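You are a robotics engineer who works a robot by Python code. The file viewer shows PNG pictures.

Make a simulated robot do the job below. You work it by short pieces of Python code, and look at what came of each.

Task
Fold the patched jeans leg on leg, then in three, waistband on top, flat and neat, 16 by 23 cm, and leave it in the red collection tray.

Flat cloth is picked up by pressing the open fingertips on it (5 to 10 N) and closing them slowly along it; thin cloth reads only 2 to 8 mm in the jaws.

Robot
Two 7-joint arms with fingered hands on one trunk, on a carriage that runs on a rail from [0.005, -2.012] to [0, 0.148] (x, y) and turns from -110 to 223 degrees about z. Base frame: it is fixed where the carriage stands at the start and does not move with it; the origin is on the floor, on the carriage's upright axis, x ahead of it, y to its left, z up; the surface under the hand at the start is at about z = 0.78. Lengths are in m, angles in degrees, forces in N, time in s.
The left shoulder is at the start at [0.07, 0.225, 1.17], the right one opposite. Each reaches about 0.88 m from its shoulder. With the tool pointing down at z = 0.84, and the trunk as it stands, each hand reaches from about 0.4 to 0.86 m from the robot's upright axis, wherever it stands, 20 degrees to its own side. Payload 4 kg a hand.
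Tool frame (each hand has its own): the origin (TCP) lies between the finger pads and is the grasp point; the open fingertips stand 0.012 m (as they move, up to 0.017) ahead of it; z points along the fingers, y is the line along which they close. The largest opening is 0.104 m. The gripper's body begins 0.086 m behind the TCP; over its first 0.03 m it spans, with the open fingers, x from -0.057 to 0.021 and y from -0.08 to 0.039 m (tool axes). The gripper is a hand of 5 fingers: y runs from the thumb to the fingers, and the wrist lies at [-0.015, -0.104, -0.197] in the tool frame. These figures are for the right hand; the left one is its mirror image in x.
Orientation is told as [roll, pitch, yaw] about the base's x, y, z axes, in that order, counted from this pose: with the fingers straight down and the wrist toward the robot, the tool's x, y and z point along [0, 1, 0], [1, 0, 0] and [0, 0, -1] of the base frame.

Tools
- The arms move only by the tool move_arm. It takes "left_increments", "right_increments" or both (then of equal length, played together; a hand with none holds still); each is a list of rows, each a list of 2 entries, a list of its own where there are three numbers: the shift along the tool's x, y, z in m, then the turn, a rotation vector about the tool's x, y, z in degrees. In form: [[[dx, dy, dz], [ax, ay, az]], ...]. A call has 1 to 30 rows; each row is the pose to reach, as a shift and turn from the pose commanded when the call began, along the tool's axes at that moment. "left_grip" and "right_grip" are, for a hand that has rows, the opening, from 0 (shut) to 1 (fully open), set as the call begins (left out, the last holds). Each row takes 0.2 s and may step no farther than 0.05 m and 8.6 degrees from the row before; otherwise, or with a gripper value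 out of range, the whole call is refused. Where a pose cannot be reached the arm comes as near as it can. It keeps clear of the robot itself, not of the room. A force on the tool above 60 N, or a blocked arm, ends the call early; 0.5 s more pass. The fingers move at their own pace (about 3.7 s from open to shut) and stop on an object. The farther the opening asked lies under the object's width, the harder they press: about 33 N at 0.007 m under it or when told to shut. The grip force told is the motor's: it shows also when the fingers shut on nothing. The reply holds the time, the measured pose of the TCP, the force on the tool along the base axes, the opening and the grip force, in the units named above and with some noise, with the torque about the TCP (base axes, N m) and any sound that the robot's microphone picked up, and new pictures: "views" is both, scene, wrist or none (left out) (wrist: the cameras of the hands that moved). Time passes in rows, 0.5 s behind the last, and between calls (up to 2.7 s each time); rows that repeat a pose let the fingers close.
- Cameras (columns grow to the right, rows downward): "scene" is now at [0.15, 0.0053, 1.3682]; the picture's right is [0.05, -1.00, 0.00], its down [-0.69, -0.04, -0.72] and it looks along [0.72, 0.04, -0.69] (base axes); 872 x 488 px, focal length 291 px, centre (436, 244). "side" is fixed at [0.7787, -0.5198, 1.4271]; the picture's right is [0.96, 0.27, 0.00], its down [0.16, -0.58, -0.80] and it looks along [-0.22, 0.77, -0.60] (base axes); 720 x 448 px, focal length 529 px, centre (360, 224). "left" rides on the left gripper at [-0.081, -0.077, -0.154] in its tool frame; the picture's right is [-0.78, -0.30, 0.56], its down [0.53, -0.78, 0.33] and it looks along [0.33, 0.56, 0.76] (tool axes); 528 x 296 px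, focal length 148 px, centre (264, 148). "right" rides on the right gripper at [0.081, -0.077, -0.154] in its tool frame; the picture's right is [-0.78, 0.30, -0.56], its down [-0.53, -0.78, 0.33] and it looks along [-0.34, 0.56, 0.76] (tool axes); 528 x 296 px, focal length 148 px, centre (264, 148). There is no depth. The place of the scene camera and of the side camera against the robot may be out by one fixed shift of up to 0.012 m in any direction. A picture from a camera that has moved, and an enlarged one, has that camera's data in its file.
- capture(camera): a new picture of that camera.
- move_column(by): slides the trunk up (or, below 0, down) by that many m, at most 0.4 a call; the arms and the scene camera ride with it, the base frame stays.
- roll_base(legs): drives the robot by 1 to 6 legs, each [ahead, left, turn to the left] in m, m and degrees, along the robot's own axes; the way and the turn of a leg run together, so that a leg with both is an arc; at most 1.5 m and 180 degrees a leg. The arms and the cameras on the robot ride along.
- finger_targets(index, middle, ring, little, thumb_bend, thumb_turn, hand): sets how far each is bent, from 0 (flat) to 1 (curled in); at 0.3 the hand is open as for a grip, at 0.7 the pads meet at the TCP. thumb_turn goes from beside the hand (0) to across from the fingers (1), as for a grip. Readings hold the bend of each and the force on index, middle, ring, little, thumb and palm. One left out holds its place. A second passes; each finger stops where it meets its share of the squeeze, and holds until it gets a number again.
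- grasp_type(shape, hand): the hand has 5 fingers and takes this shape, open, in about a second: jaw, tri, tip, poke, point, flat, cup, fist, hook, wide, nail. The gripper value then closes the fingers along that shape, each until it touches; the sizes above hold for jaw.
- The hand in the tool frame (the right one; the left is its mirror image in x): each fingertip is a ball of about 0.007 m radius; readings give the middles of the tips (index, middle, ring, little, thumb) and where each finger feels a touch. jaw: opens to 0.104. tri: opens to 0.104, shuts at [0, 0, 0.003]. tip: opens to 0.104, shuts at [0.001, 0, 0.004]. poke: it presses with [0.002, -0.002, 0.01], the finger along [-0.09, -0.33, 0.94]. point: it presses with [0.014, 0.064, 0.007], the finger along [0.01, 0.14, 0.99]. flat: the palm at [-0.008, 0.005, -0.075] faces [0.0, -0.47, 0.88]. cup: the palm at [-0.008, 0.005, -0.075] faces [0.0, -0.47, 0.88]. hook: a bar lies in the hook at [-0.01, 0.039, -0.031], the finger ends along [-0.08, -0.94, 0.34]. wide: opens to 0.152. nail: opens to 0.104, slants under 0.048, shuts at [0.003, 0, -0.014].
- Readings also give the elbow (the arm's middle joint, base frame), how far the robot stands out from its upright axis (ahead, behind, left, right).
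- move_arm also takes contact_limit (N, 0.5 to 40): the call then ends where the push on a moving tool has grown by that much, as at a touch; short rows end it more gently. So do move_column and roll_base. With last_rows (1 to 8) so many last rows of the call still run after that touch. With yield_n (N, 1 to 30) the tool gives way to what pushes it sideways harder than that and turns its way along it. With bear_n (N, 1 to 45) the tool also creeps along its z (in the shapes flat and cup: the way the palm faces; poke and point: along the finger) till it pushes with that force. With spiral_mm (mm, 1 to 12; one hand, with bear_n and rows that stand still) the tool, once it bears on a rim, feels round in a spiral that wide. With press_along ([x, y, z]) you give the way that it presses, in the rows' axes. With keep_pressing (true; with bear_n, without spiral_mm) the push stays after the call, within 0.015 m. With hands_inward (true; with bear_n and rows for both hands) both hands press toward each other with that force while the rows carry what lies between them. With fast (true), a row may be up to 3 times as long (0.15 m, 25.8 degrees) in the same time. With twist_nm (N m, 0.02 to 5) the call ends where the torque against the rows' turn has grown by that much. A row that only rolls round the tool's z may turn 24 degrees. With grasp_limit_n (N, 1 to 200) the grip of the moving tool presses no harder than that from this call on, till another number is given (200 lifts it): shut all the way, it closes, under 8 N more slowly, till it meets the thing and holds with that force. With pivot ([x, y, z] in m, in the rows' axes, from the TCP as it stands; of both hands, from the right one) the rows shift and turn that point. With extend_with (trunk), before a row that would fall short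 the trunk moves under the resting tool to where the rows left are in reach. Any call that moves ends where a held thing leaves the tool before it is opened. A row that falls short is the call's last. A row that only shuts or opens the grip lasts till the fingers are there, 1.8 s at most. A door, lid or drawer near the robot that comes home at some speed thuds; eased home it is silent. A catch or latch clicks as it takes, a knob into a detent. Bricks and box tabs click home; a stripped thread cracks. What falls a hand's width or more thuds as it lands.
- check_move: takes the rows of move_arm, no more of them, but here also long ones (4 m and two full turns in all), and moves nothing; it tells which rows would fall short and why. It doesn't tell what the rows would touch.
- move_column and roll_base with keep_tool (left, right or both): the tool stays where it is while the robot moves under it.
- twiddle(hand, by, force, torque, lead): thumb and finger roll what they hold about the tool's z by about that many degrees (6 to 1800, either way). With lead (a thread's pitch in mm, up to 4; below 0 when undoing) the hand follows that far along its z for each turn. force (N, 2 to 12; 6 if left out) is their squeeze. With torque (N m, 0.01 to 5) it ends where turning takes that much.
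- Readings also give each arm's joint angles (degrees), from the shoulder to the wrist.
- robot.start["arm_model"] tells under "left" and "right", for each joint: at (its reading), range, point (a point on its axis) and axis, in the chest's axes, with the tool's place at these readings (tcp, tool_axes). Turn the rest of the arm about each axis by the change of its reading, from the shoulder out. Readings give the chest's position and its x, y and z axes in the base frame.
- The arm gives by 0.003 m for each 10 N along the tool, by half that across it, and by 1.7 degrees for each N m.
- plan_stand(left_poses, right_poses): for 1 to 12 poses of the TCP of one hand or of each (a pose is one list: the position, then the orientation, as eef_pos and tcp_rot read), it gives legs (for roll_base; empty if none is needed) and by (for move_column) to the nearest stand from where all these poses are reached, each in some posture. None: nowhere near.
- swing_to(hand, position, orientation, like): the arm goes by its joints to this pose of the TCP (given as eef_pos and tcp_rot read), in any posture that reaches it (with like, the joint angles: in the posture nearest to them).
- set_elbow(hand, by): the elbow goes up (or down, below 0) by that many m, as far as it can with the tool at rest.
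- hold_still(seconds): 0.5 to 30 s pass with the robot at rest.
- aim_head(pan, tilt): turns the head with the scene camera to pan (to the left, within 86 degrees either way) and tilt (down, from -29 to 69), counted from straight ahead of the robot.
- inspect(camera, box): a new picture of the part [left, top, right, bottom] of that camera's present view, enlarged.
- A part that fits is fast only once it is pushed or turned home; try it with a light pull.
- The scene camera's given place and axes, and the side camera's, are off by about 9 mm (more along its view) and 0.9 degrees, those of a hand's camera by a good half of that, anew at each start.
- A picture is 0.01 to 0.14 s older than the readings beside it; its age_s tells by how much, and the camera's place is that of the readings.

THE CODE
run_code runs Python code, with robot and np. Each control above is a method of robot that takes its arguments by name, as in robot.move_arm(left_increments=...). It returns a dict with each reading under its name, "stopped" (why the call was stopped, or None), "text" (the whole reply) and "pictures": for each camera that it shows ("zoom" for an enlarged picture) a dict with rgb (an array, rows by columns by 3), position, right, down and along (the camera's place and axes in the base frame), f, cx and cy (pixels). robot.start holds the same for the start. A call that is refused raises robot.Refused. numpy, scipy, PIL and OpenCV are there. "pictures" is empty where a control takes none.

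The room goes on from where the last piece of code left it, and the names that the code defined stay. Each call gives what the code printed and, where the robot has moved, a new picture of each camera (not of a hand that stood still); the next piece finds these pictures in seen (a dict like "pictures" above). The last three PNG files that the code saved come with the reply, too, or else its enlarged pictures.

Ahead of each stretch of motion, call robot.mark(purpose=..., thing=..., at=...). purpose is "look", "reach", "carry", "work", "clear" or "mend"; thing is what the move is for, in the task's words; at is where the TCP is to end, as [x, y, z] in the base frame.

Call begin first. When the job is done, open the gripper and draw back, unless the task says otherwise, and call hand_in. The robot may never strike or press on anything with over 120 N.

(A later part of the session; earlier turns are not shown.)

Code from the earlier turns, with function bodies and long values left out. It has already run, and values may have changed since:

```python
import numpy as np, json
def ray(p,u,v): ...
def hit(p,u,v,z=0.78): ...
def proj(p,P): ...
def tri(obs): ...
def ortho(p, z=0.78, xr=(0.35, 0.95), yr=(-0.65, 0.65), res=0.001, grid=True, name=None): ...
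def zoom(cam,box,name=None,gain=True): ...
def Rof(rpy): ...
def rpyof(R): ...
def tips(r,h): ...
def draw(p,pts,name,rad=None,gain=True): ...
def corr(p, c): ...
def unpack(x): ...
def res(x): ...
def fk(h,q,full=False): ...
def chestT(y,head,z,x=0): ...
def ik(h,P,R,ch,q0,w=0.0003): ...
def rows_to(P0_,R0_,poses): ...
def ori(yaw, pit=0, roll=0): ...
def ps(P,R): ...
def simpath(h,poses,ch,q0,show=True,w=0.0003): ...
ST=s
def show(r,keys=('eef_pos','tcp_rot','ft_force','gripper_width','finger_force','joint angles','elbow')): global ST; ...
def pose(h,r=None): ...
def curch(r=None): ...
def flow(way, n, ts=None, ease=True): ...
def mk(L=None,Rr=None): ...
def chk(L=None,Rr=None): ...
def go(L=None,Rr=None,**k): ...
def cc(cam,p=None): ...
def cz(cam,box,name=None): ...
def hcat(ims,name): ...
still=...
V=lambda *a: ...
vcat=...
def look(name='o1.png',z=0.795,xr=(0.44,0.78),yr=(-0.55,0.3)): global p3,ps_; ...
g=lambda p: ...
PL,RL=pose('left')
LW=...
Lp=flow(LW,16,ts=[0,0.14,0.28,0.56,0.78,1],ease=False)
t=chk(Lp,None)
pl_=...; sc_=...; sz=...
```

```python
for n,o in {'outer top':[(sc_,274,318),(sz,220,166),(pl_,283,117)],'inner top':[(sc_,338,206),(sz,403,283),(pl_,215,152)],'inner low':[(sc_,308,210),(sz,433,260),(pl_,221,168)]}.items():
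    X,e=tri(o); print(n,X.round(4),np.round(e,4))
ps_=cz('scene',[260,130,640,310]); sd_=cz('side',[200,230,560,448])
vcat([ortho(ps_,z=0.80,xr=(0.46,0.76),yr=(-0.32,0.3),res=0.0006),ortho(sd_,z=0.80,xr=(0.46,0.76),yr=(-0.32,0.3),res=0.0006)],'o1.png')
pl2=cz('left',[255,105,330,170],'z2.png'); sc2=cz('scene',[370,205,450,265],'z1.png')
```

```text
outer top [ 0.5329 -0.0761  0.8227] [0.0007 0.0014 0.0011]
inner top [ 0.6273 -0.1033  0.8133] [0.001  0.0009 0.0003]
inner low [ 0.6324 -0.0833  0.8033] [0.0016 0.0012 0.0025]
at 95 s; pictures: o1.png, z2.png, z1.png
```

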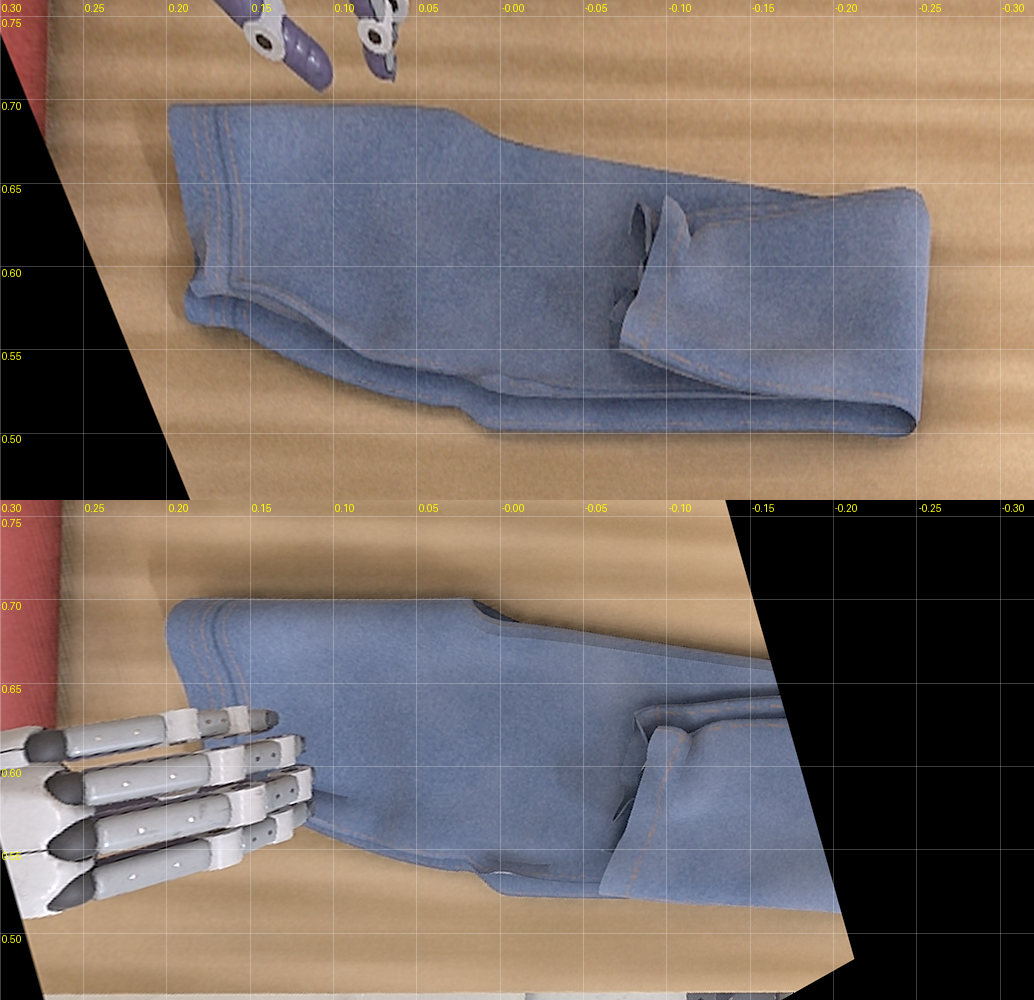

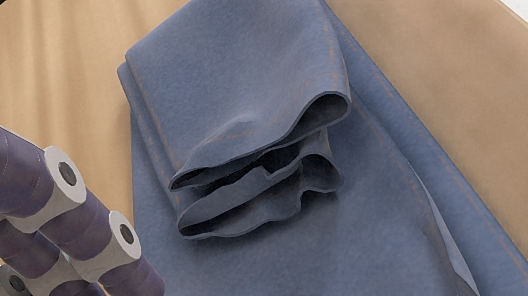

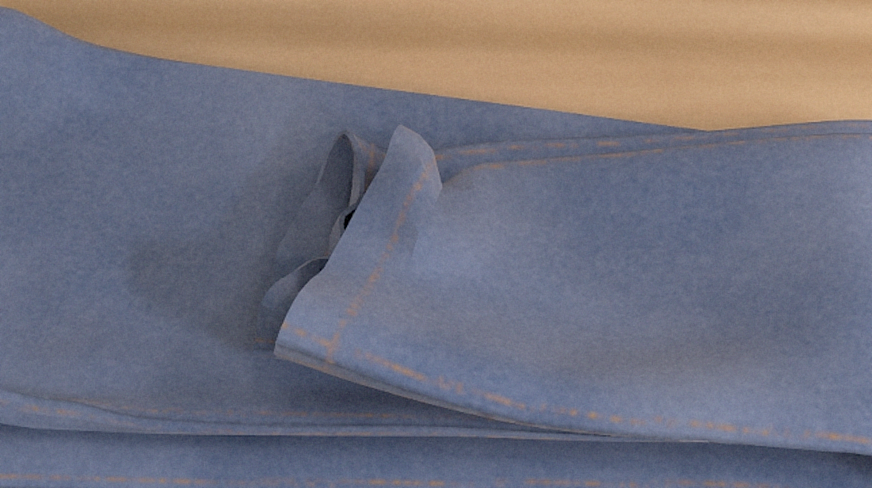

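```python
robot.mark(purpose='work',thing='patched jeans, press the hems flat',at=[0.57,-0.03,0.75])
r=robot.grasp_type(shape='flat',hand='left'); show(r); print(r['left_fingertips'],r['left_bend'])
sc_=cz('scene',[220,90,420,220],'z1.png'); sz=cz('side',[280,90,470,330],'z2.png')
FT=np.array(r['left_fingertips'])
for pit in(-15,-20,-24):
    R=ori(-90,pit); print(pit,(FT@R.T).round(3).tolist(),'palm',(R@V(0.008,0.005,-0.075)).round(3),'wrist',(R@V(0.015,-0.104,-0.197)).round(3),'cam',(R@V(-0.081,-0.077,-0.154)).round(3))
```

```text
t 96.4 stopped None base [0.0035, -0.1518, -28.1] chest [0.0003, -0.1493, 1.1001]
  left {'eef_pos': [0.6108, 0.0403, 0.9002], 'tcp_rot': [0.0, -14.1, -90.3], 'ft_force': [0.5, -0.1, -0.2], 'gripper_width': 0.0959, 'finger_force': 0.1, 'joint angles': [-0.6, 69.1, 17.5, 90.9, 114.9, -83.8, -63.5], 'elbow': [0.333, 0.291, 0.984]}
  right {'eef_pos': [0.2949, -0.626, 1.05], 'tcp_rot': [-0.4, -10.4, -26.9], 'ft_force': [0.3, -0.3, -0.1], 'gripper_width': 0.0322, 'finger_force': 0.0, 'joint angles': [55.1, 57.2, -19.0, 130.8, -120.7, 103.6, -136.2], 'elbow': [-0.029, -0.708, 1.007]}
[[-0.0111, 0.0913, -0.0202], [0.0109, 0.1047, -0.017], [0.0319, 0.0939, -0.0196], [0.0549, 0.0689, -0.0301], [-0.0452, 0.054, -0.0467]] [0.05, 0.01, 0.03, 0.11, 0.33, 0.15]
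-15 [[-0.011, -0.083, 0.043], [0.011, -0.097, 0.044], [0.032, -0.086, 0.043], [0.055, -0.059, 0.047], [-0.045, -0.04, 0.059]] palm [0.008 0.015 0.074] wrist [0.015 0.151 0.163] cam [-0.081  0.114  0.129]
-20 [[-0.011, -0.079, 0.05], [0.011, -0.093, 0.052], [0.032, -0.082, 0.051], [0.055, -0.054, 0.052], [-0.045, -0.035, 0.062]] palm [0.008 0.021 0.072] wrist [0.015 0.165 0.15 ] cam [-0.081  0.125  0.118]
-24 [[-0.011, -0.075, 0.056], [0.011, -0.089, 0.058], [0.032, -0.078, 0.056], [0.055, -0.051, 0.056], [-0.045, -0.03, 0.065]] palm [0.008 0.026 0.071] wrist [0.015 0.175 0.138] cam [-0.081  0.133  0.109]
at 96 s; pictures: scene, left, side, z1.png, z2.png
```

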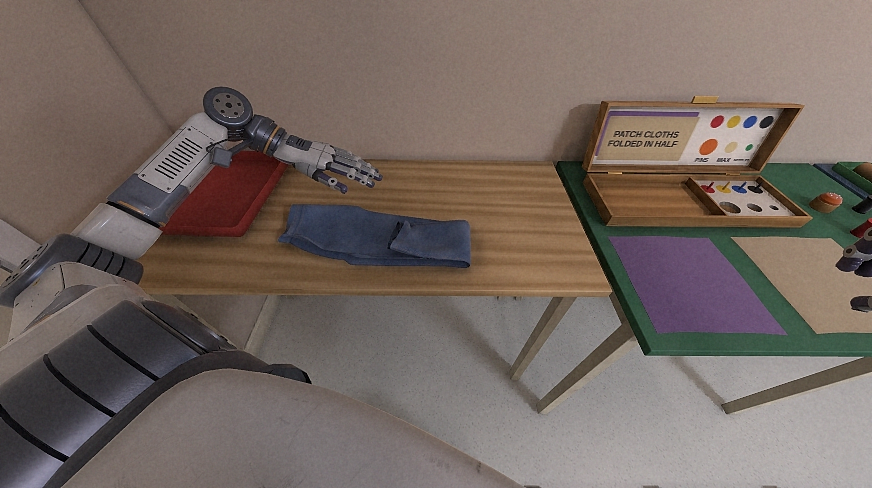

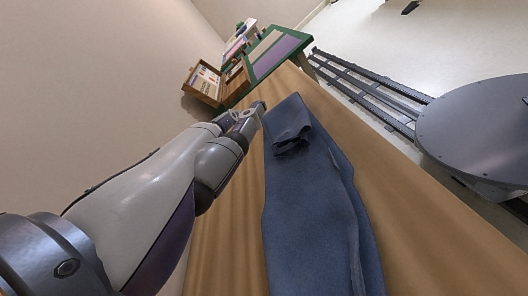

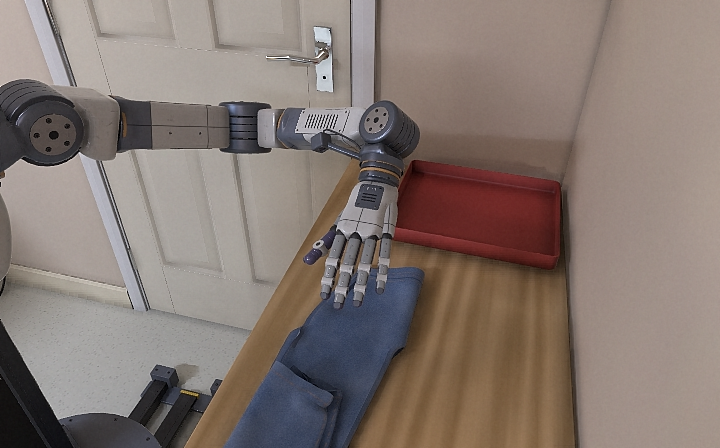

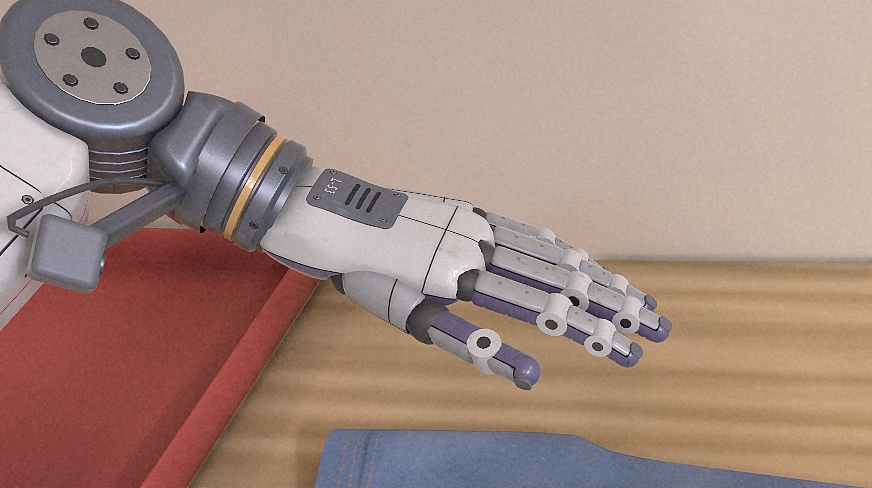

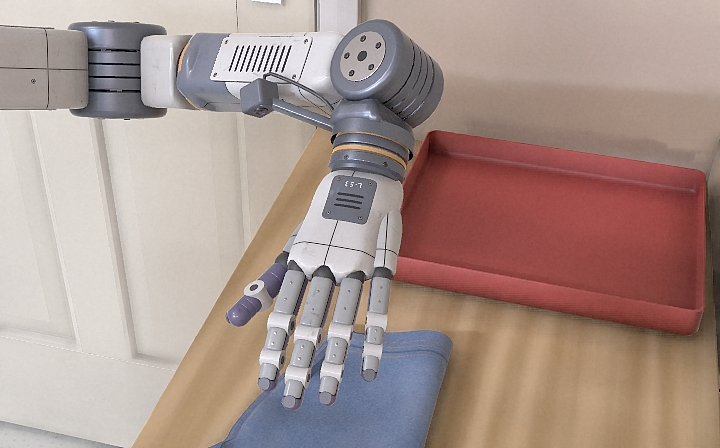

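```python
LW=[pose('left'),(V(0.57,-0.032,0.83),ori(-90,-19)),(V(0.560,-0.040,0.785),ori(-90,-21))]
Lp=flow(LW,8,ease=False); Ld=[(V(0.560,-0.038,z),ori(-90,-21)) for z in np.linspace(0.779,0.742,7)]
a=simpath('left',[Lp[-1],Ld[-1]],curch(),ST['left_joint angles'])
t=chk(Lp+Ld,None)
if 'every row is in reach' in t:
    robot.mark(purpose='work',thing='patched jeans, press the hems flat',at=[0.56,-0.038,0.746])
    r=go(Lp,None)
    r=go(Ld,None,contact_limit=12); print(tips(r,'left').round(4))
    sc_=cz('scene',[300,170,500,290],'z1.png'); sz=cz('side',[210,290,430,448],'z3.png')
```

```text
l [ 0.56  -0.04   0.785] [ -9.  54.  13. 100. 108. -70. -68.] 0.0 0.0 elbow [0.29 0.27 0.9 ] wr [0.58 0.13 0.93]
l [ 0.56  -0.038  0.742] [ -9.  51.  10.  96. 106. -69. -73.] 0.0 0.0 elbow [0.28 0.26 0.89] wr [0.58 0.13 0.89]
every row is in reach
left fingertips at the last pose, as now bent (base frame): [[0.549, -0.117, 0.793], [0.571, -0.13, 0.795], [0.592, -0.119, 0.794], [0.615, -0.092, 0.794], [0.515, -0.073, 0.805]]
t 98.4 stopped None base [0.0035, -0.1518, -28.1] chest [0.0004, -0.1493, 1.0994]
  left {'eef_pos': [0.5598, -0.0398, 0.7841], 'tcp_rot': [-0.2, -20.9, -90.0], 'ft_force': [0.6, 0.2, -0.2], 'gripper_width': 0.0959, 'finger_force': 0.1, 'joint angles': [-9.0, 54.0, 12.8, 100.1, 107.2, -70.4, -67.4], 'elbow': [0.288, 0.267, 0.902]}
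  right {'eef_pos': [0.295, -0.6259, 1.05], 'tcp_rot': [-0.4, -10.4, -26.9], 'ft_force': [0.2, -0.2, 0.0], 'gripper_width': 0.0322, 'finger_force': 0.1, 'joint angles': [55.2, 57.1, -19.0, 130.7, -120.7, 103.7, -136.2], 'elbow': [-0.028, -0.708, 1.007]}
t 100.6 stopped None base [0.0035, -0.1518, -28.1] chest [0.0001, -0.1493, 1.0996]
  left {'eef_pos': [0.5598, -0.0386, 0.7431], 'tcp_rot': [0.4, -21.5, -90.2], 'ft_force': [0.4, 0.2, 1.3], 'gripper_width': 0.0959, 'finger_force': 0.0, 'joint angles': [-9.2, 51.1, 10.0, 95.9, 106.5, -68.9, -73.8], 'elbow': [0.28, 0.259, 0.888]}
  right {'eef_pos': [0.2948, -0.6259, 1.05], 'tcp_rot': [-0.3, -10.4, -26.9], 'ft_force': [0.3, -0.2, 0.0], 'gripper_width': 0.0322, 'finger_force': 0.1, 'joint angles': [55.2, 57.1, -19.0, 130.7, -120.7, 103.7, -136.2], 'elbow': [-0.028, -0.708, 1.007]}
[[ 0.5469 -0.1184  0.8021]
 [ 0.5709 -0.1316  0.8013]
 [ 0.5911 -0.122   0.802 ]
 [ 0.6148 -0.0964  0.806 ]
 [ 0.5184 -0.0732  0.807 ]]
at 101 s; pictures: scene, left, side, z1.png, z3.png
```

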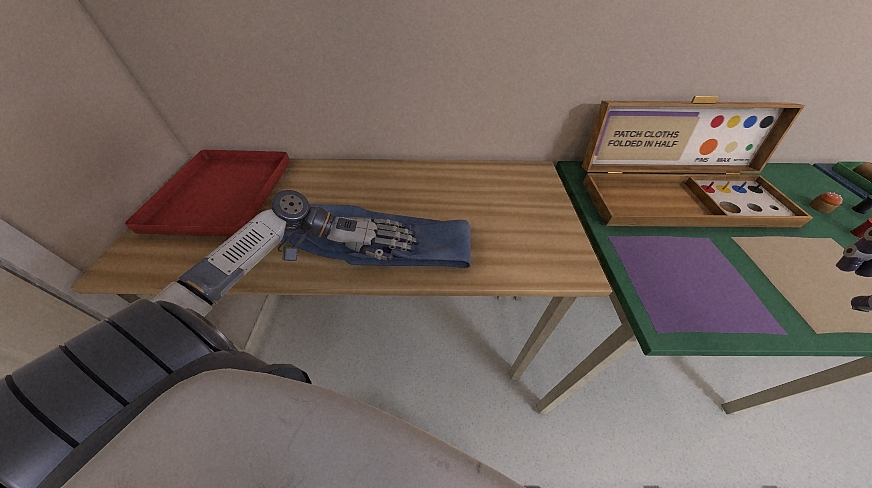

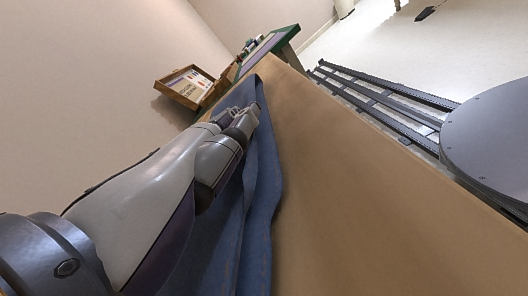

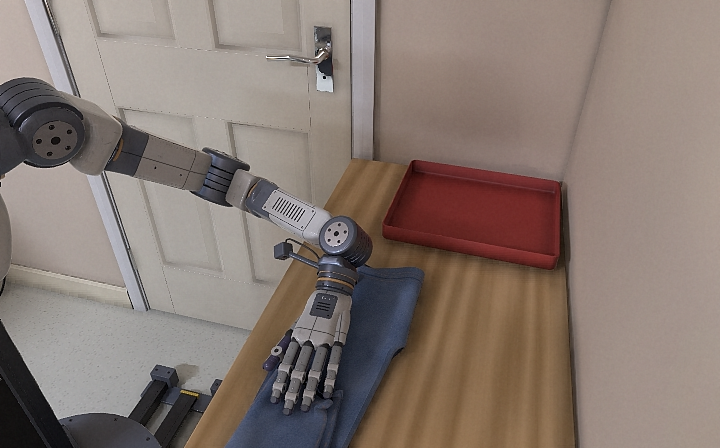

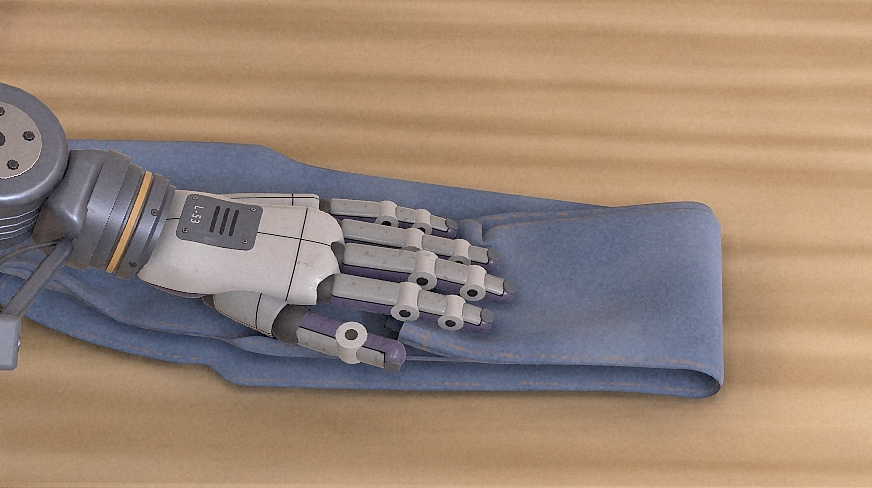

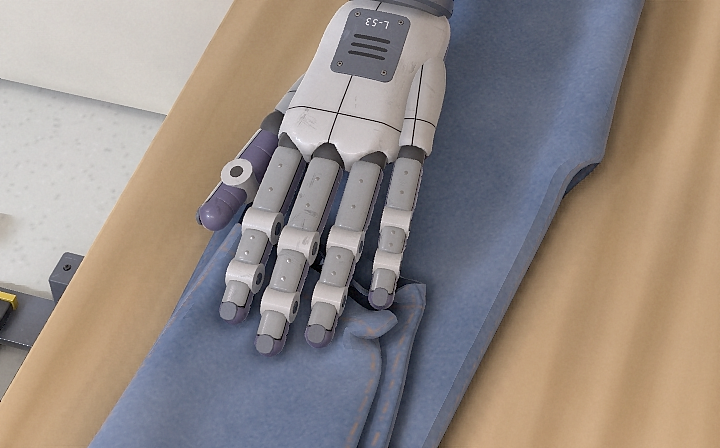

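```python
PL,RL=pose('left')
Ld=[(PL+V(0,0,-d),RL) for d in (0.003,0.006,0.009,0.012)]
r=go(Ld,None,contact_limit=10); print(tips(r,'left').round(4))
PL,RL=pose('left')
Lp=flow([(PL,RL),(PL+V(0,0.002,0.04),ori(-90,-19)),(V(0.60,0.08,0.85),ori(-90,-10)),(V(0.635,0.178,0.865),ori(-90,-4))],13)
t=chk(Lp,None)
if 'every row is in reach' in t:
    robot.mark(purpose='reach',thing='patched jeans, waistband',at=[0.635,0.178,0.795])
    r=go(Lp,None)
    r=robot.grasp_type(shape='jaw',hand='left'); show(r)
    sc_=cz('scene',[330,170,530,290],'z1.png'); sz=cz('side',[210,310,430,448],'z3.png'); pl_=cz('left',[190,60,400,260],'z2.png')
```

```text
t 102.1 stopped None base [0.0035, -0.1518, -28.1] chest [-0.0007, -0.1494, 1.0996]
  left {'eef_pos': [0.5606, -0.039, 0.7356], 'tcp_rot': [0.8, -22.5, -90.4], 'ft_force': [0.1, 0.1, 8.3], 'gripper_width': 0.0, 'finger_force': 0.0, 'joint angles': [-8.9, 49.9, 9.7, 94.4, 106.9, -69.0, -76.1], 'elbow': [0.278, 0.255, 0.883]}
  right {'eef_pos': [0.294, -0.626, 1.0501], 'tcp_rot': [-0.3, -10.5, -26.9], 'ft_force': [0.3, -0.3, 0.1], 'gripper_width': 0.0322, 'finger_force': 0.1, 'joint angles': [55.1, 57.1, -19.0, 130.8, -120.7, 103.7, -136.2], 'elbow': [-0.028, -0.708, 1.007]}
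[[ 0.5488 -0.1195  0.7974]
 [ 0.5713 -0.1304  0.7963]
 [ 0.5929 -0.1209  0.7987]
 [ 0.6149 -0.0959  0.7989]
 [ 0.5187 -0.0724  0.7998]]
every row is in reach
left fingertips at the last pose, as now bent (base frame): [[0.623, 0.08, 0.895], [0.646, 0.07, 0.89], [0.668, 0.079, 0.893], [0.69, 0.103, 0.903], [0.594, 0.122, 0.914]]
t 105.4 stopped None base [0.0035, -0.1518, -28.1] chest [0.0003, -0.1492, 1.1]
  left {'eef_pos': [0.6342, 0.1762, 0.864], 'tcp_rot': [-0.6, -2.8, -89.5], 'ft_force': [0.4, 0.1, -0.3], 'gripper_width': 0.0, 'finger_force': 0.0, 'joint angles': [-5.8, 75.3, 19.4, 72.3, 111.5, -92.5, -79.9], 'elbow': [0.332, 0.303, 1.018]}
  right {'eef_pos': [0.295, -0.6259, 1.05], 'tcp_rot': [-0.4, -10.4, -26.9], 'ft_force': [0.2, 0.0, -0.1], 'gripper_width': 0.0322, 'finger_force': 0.1, 'joint angles': [55.1, 57.2, -19.0, 130.8, -120.7, 103.6, -136.2], 'elbow': [-0.029, -0.708, 1.007]}
t 106.3 stopped None base [0.0035, -0.1518, -28.1] chest [0.0003, -0.1493, 1.1]
  left {'eef_pos': [0.634, 0.1757, 0.864], 'tcp_rot': [-0.6, -2.8, -89.6], 'ft_force': [0.5, 0.2, -0.1], 'gripper_width': 0.0975, 'finger_force': 0.1, 'joint angles': [-5.9, 75.3, 19.4, 72.5, 111.4, -92.4, -79.8], 'elbow': [0.3321, 0.304, 1.018]}
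  right {'eef_pos': [0.295, -0.6259, 1.0501], 'tcp_rot': [-0.4, -10.4, -26.9], 'ft_force': [0.2, 0.0, -0.1], 'gripper_width': 0.0322, 'finger_force': 0.0, 'joint angles': [55.1, 57.1, -19.0, 130.8, -120.7, 103.6, -136.2], 'elbow': [-0.029, -0.708, 1.007]}
at 106 s; pictures: scene, left, side, z1.png, z3.png, z2.png
```

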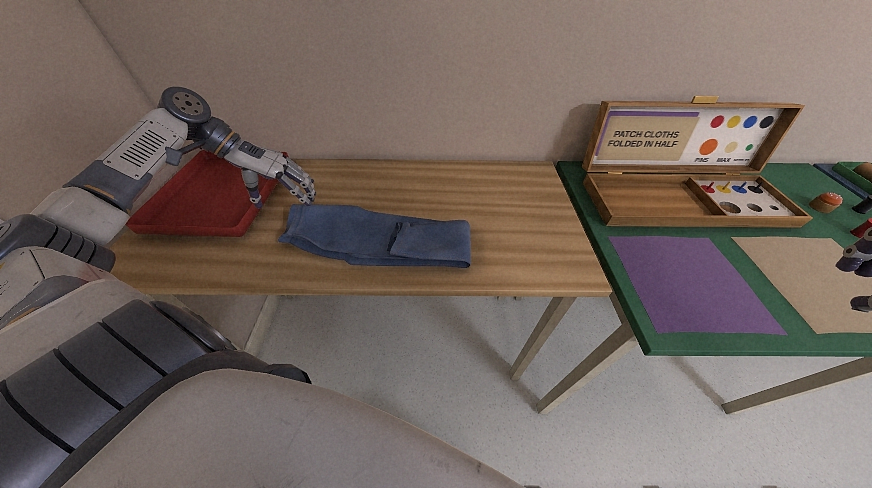

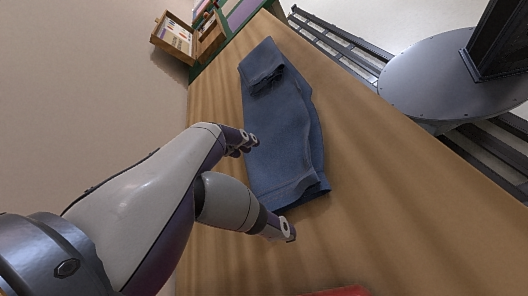

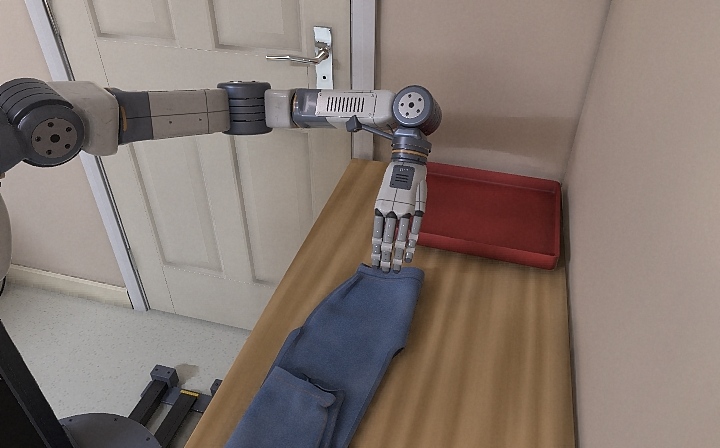

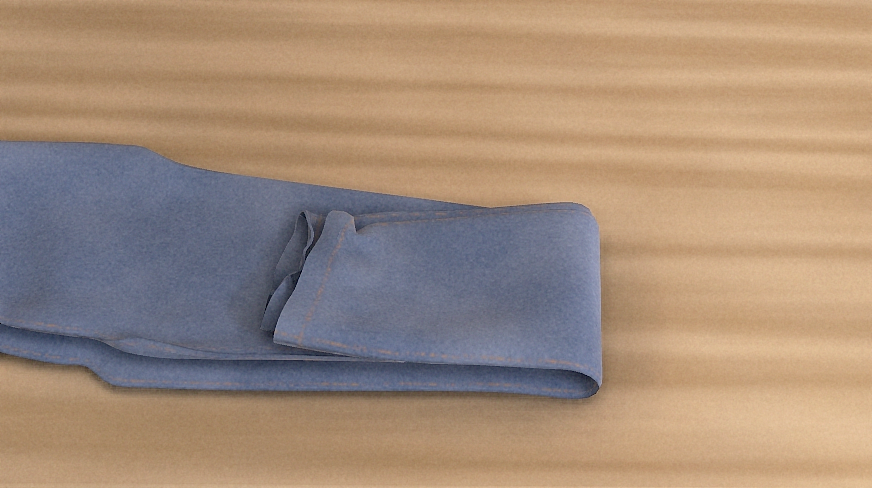

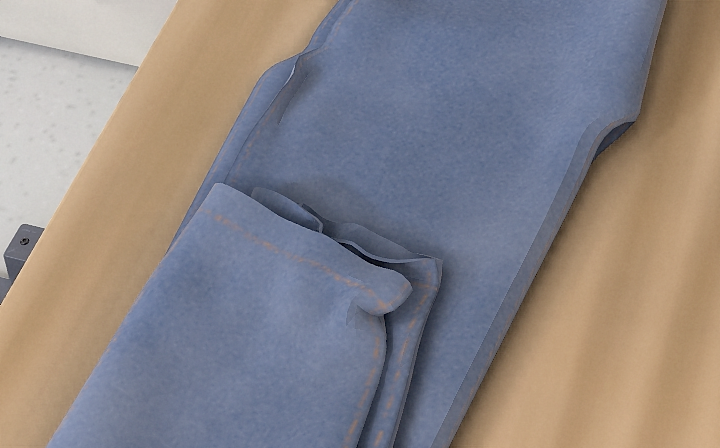

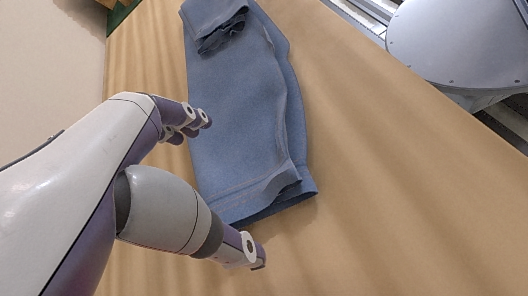

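```python
print(tri([(sc_,273,342),(sz,218,183)]))
pl2=cz('left',[235,150,350,250],'z1.png')
ps_=cz('scene',[260,170,500,300]); sd_=cz('side',[270,230,500,400])
kw=dict(xr=(0.52,0.74),yr=(0.05,0.25),res=0.0005)
hcat([ortho(cz('left',[220,100,360,260]),z=0.783,**kw),ortho(ps_,z=0.79,**kw),ortho(sd_,z=0.79,**kw)],'o1.png')
sc2=cz('scene',[265,195,345,255],'z2.png')
```

```text
(array([ 0.52995125, -0.0732949 ,  0.80557339]), [np.float64(0.0008918542027070285), np.float64(0.0008918542027069571)])
at 106 s; pictures: z1.png, o1.png, z2.png
```

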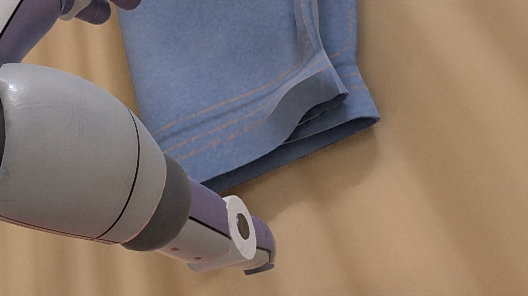

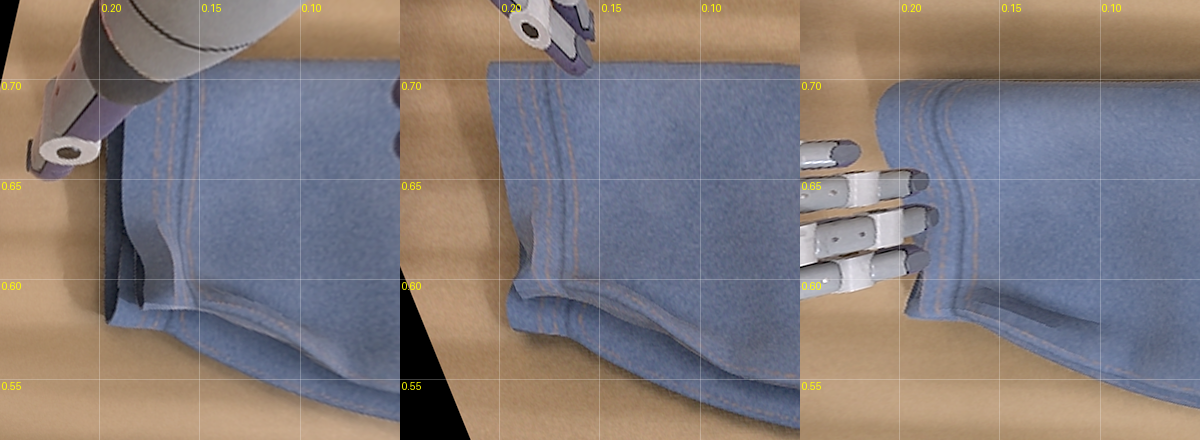

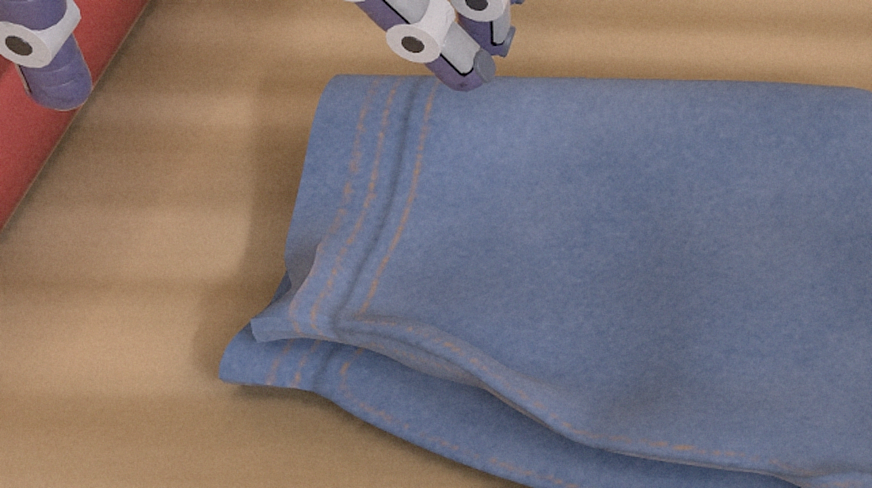

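```python
robot.mark(purpose='reach',thing='patched jeans, waistband',at=[0.635,0.181,0.794])
Lp=flow([pose('left'),(V(0.635,0.181,0.822),ori(-91,-8))],8)
r=go(Lp,None,left_grip=0.40)
Ld=[(V(0.635,0.181,z),ori(-91,-8)) for z in np.linspace(0.816,0.789,6)]
r=go(Ld,None,contact_limit=5)
r=robot.move_arm(left_increments=still(3),bear_n=7); show(r)
print(r['left_finger forces'],r['left_moment']); print(tips(r,'left').round(4))
pl_=cz('left',[200,120,360,250],'z1.png'); sc2=cz('scene',[250,185,340,255],'z2.png')
```

```text
t 108.4 stopped None base [0.0035, -0.1518, -28.1] chest [0.0003, -0.1493, 1.0999]
  left {'eef_pos': [0.6357, 0.1809, 0.8222], 'tcp_rot': [-0.2, -7.7, -91.2], 'ft_force': [0.6, 0.1, 0.0], 'gripper_width': 0.0421, 'finger_force': 0.0, 'joint angles': [-2.0, 71.7, 13.6, 65.7, 113.3, -92.3, -88.5], 'elbow': [0.334, 0.295, 0.997]}
  right {'eef_pos': [0.2949, -0.626, 1.05], 'tcp_rot': [-0.4, -10.4, -26.9], 'ft_force': [0.1, -0.2, 0.1], 'gripper_width': 0.0322, 'finger_force': 0.1, 'joint angles': [55.1, 57.1, -19.0, 130.8, -120.7, 103.6, -136.2], 'elbow': [-0.029, -0.708, 1.007]}
t 110.4 stopped stopped in row 6 (left hand): the force on the tool changed by as much as was asked; the commanded pose now lies on the row's line, as far along as the tool got base [0.0035, -0.1518, -28.1] chest [-0.0002, -0.1495, 1.0999]
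  left {'eef_pos': [0.6348, 0.1809, 0.7965], 'tcp_rot': [0.4, -8.0, -90.8], 'ft_force': [1.0, 0.4, 1.7], 'gripper_width': 0.0414, 'finger_force': 0.1, 'joint angles': [-2.2, 69.2, 13.2, 64.6, 111.8, -90.7, -90.7], 'elbow': [0.331, 0.292, 0.983]}
  right {'eef_pos': [0.2945, -0.6262, 1.05], 'tcp_rot': [-0.3, -10.4, -26.9], 'ft_force': [0.2, -0.3, 0.3], 'gripper_width': 0.0322, 'finger_force': 0.0, 'joint angles': [55.1, 57.2, -19.0, 130.8, -120.7, 103.6, -136.2], 'elbow': [-0.029, -0.708, 1.007]}
t 111.2 stopped None base [0.0035, -0.1518, -28.1] chest [-0.0004, -0.1496, 1.1]
  left {'eef_pos': [0.6352, 0.1812, 0.7962], 'tcp_rot': [0.5, -7.9, -90.8], 'ft_force': [0.7, 1.2, 7.1], 'gripper_width': 0.0416, 'finger_force': 0.0, 'joint angles': [-2.0, 69.2, 13.0, 64.5, 111.6, -90.7, -90.8], 'elbow': [0.331, 0.291, 0.983]}
  right {'eef_pos': [0.2944, -0.6262, 1.05], 'tcp_rot': [-0.3, -10.5, -26.9], 'ft_force': [0.2, -0.2, 0.2], 'gripper_width': 0.0322, 'finger_force': 0.0, 'joint angles': [55.1, 57.1, -19.0, 130.8, -120.7, 103.6, -136.2], 'elbow': [-0.029, -0.708, 1.007]}
[0.0, 0.0, 0.1, 0.0, 6.9, 0.1] [0.17, 0.07, -0.05]
[[0.6296 0.1533 0.7963]
 [0.6445 0.1534 0.7964]
 [0.6633 0.1527 0.7994]
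 [0.6781 0.1529 0.8126]
 [0.6361 0.2097 0.789 ]]
at 111 s; pictures: scene, left, side, z1.png, z2.png
```

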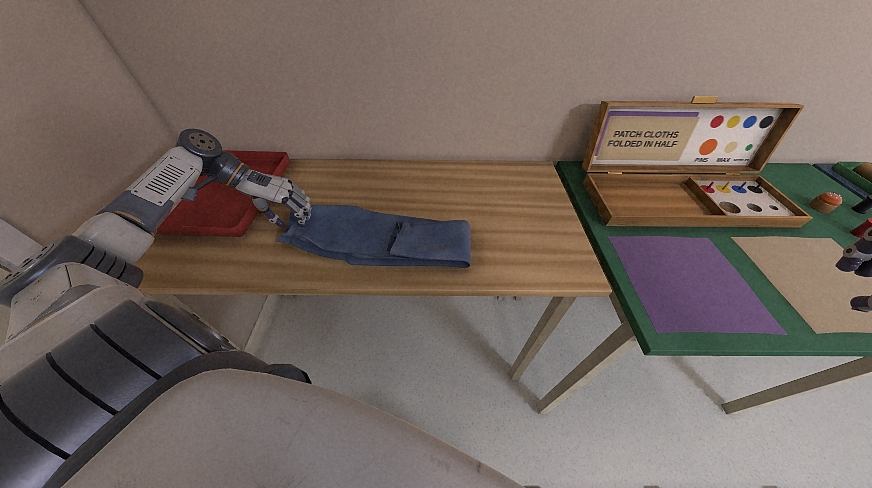

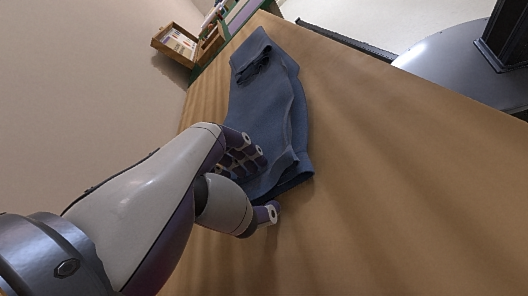

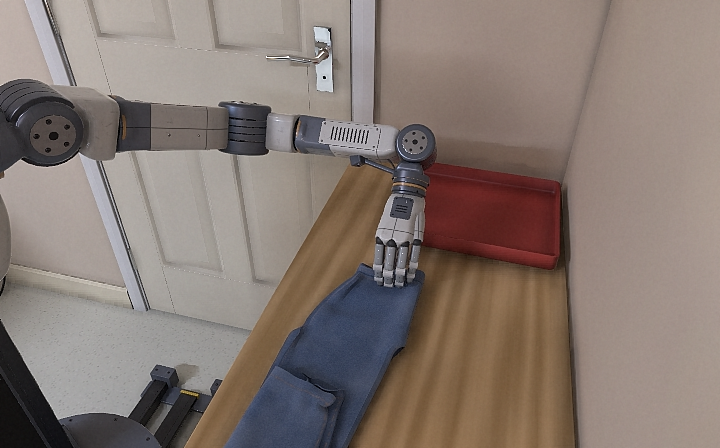

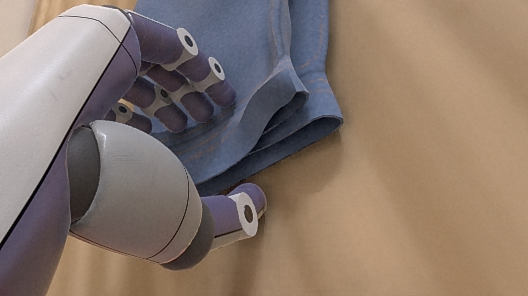

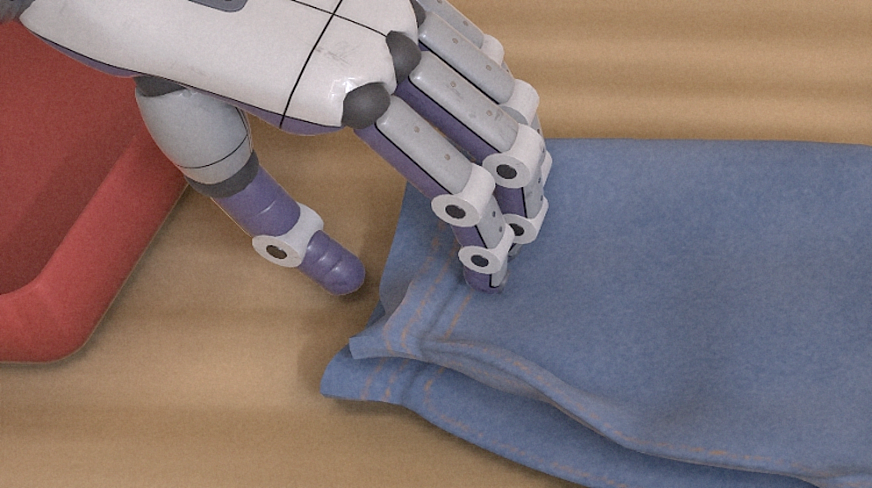

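```python
PL,RL=pose('left')
pp=[6.3,7.2,8.4,10,12.3,15.5,18,18,18]
Lp=[(PL+V(0,-0.002*min(i+1,7),-0.0004),ori(-90.8,-pp[i])) for i in range(9)]
robot.mark(purpose='reach',thing='patched jeans, waistband',at=list(Lp[-1][0]))
r=go(Lp,None,left_grip=0,bear_n=7)
print(r['left_finger forces'],r['left_moment'],r['left_fingertips']); print(tips(r,'left').round(4))
pl_=cz('left',[200,120,360,250],'z1.png'); sc2=cz('scene',[250,185,340,255],'z2.png'); sz=cz('side',[330,230,450,320],'z3.png')
```

```text
t 113.5 stopped None base [0.0035, -0.1518, -28.1] chest [-0.0007, -0.1495, 1.0999]
  left {'eef_pos': [0.635, 0.167, 0.7979], 'tcp_rot': [0.1, -18.1, -90.9], 'ft_force': [-1.0, 0.3, 7.7], 'gripper_width': 0.0, 'finger_force': 32.9, 'joint angles': [2.6, 65.5, 12.7, 58.7, 116.1, -95.0, -94.0], 'elbow': [0.336, 0.279, 0.964]}
  right {'eef_pos': [0.294, -0.6262, 1.0502], 'tcp_rot': [-0.3, -10.5, -26.9], 'ft_force': [0.6, 0.3, -0.3], 'gripper_width': 0.0322, 'finger_force': 0.1, 'joint angles': [55.1, 57.1, -19.0, 130.8, -120.7, 103.6, -136.2], 'elbow': [-0.029, -0.708, 1.007]}
[0.1, 0.0, 0.0, 0.0, 0.0, 0.1] [-0.08, 0.03, -0.06] [[-0.0025, 0.0049, 0.0038], [0.0114, 0.0052, 0.0043], [0.0272, 0.0006, -0.0005], [0.0424, 0.0016, -0.0116], [0.0009, -0.0093, 0.0028]]
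[[0.6324 0.1612 0.7958]
 [0.6463 0.1605 0.7954]
 [0.6622 0.1662 0.7986]
 [0.6774 0.1684 0.8095]
 [0.636  0.175  0.7924]]
at 114 s; pictures: scene, left, side, z1.png, z2.png, z3.png
```

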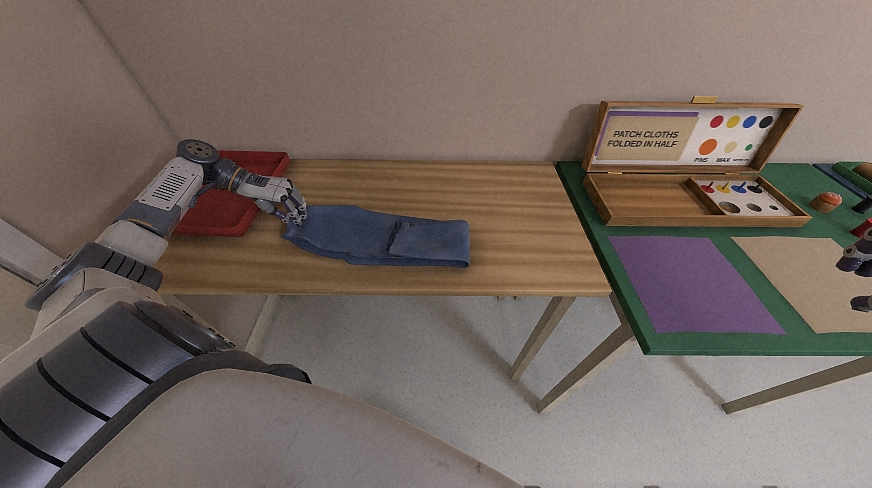

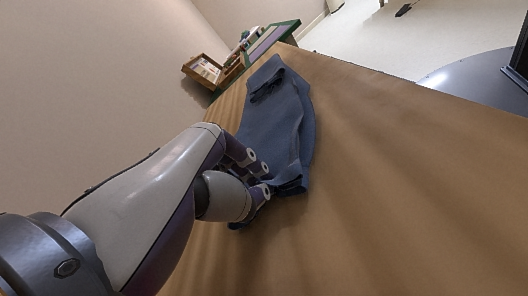

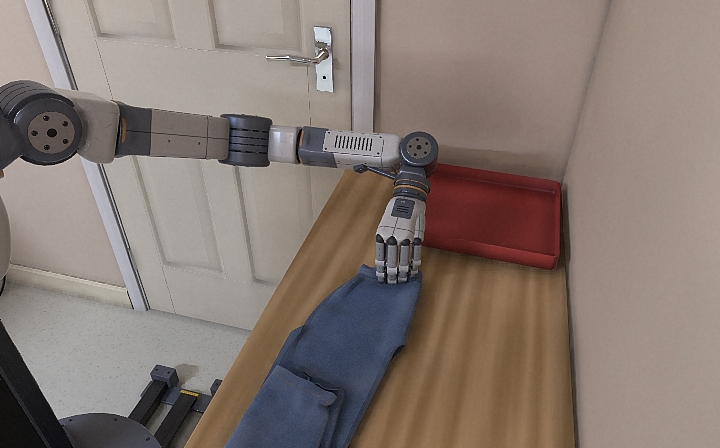

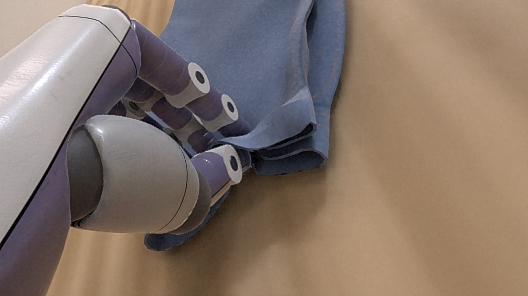

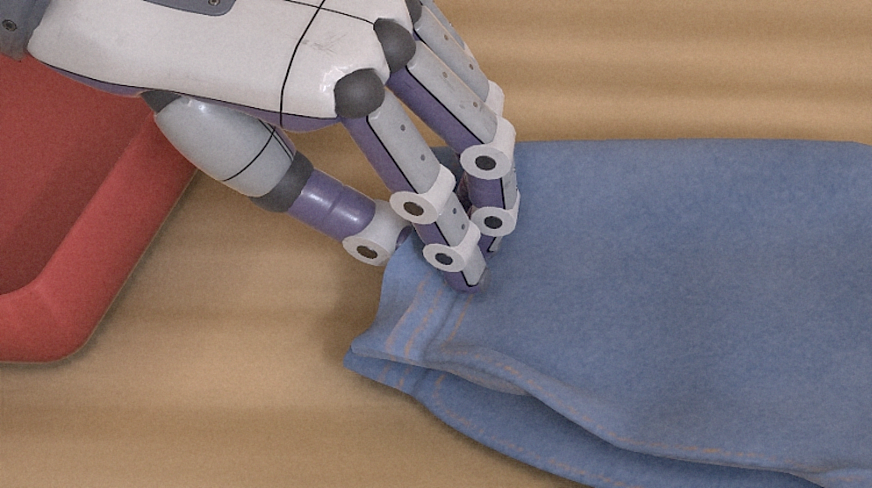

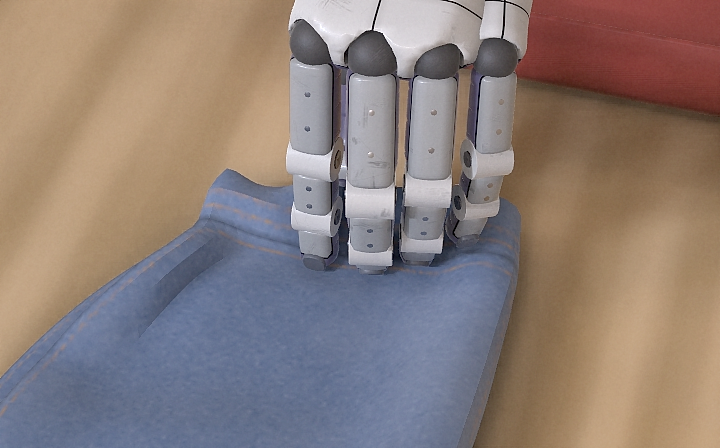

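```python
LW=[pose('left'),(V(0.6345,0.155,0.828),ori(-91,-16)),(V(0.633,0.128,0.862),ori(-91,-13))]
Lp=flow(LW,7)
rest=[(V(0.631,0.075,0.905),ori(-92,-8)),(V(0.626,-0.025,0.94),ori(-93,4)),(V(0.621,-0.105,0.925),ori(-94,16)),(V(0.617,-0.165,0.885),ori(-95,26)),(V(0.614,-0.195,0.838),ori(-95,32))]
t=chk(Lp+rest,None)
robot.mark(purpose='work',thing='patched jeans, fold in three: waistband',at=[0.614,-0.195,0.838])
r=go(Lp,None); print(r['left_fingertips'])
pl_=cz('left',[200,120,360,250],'z1.png'); sc2=cz('scene',[260,160,380,270],'z2.png'); sz=cz('side',[280,210,450,340],'z3.png')
```

```text
every row is in reach
left fingertips at the last pose, as now bent (base frame): [[0.608, -0.196, 0.827], [0.627, -0.197, 0.829], [0.642, -0.197, 0.834], [0.656, -0.206, 0.843], [0.615, -0.187, 0.837]]
t 115.7 stopped None base [0.0035, -0.1518, -28.1] chest [0.0002, -0.1495, 1.0999]
  left {'eef_pos': [0.6337, 0.1282, 0.8581], 'tcp_rot': [-0.3, -13.1, -91.0], 'ft_force': [0.2, 0.3, -0.8], 'gripper_width': 0.0, 'finger_force': 33.3, 'joint angles': [-0.2, 69.6, 16.4, 73.1, 115.4, -91.8, -79.8], 'elbow': [0.335, 0.291, 0.987]}
  right {'eef_pos': [0.2949, -0.6261, 1.05], 'tcp_rot': [-0.3, -10.4, -26.9], 'ft_force': [0.3, -0.2, 0.0], 'gripper_width': 0.0322, 'finger_force': 0.0, 'joint angles': [55.1, 57.1, -19.0, 130.8, -120.7, 103.6, -136.2], 'elbow': [-0.029, -0.708, 1.007]}
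[[-0.0063, 0.0049, 0.0056], [0.0104, 0.0023, 0.0044], [0.0282, -0.0007, 0.0003], [0.0424, 0.0016, -0.0116], [-0.0016, -0.0073, 0.0023]]
at 116 s; pictures: scene, left, side, z1.png, z2.png, z3.png
```

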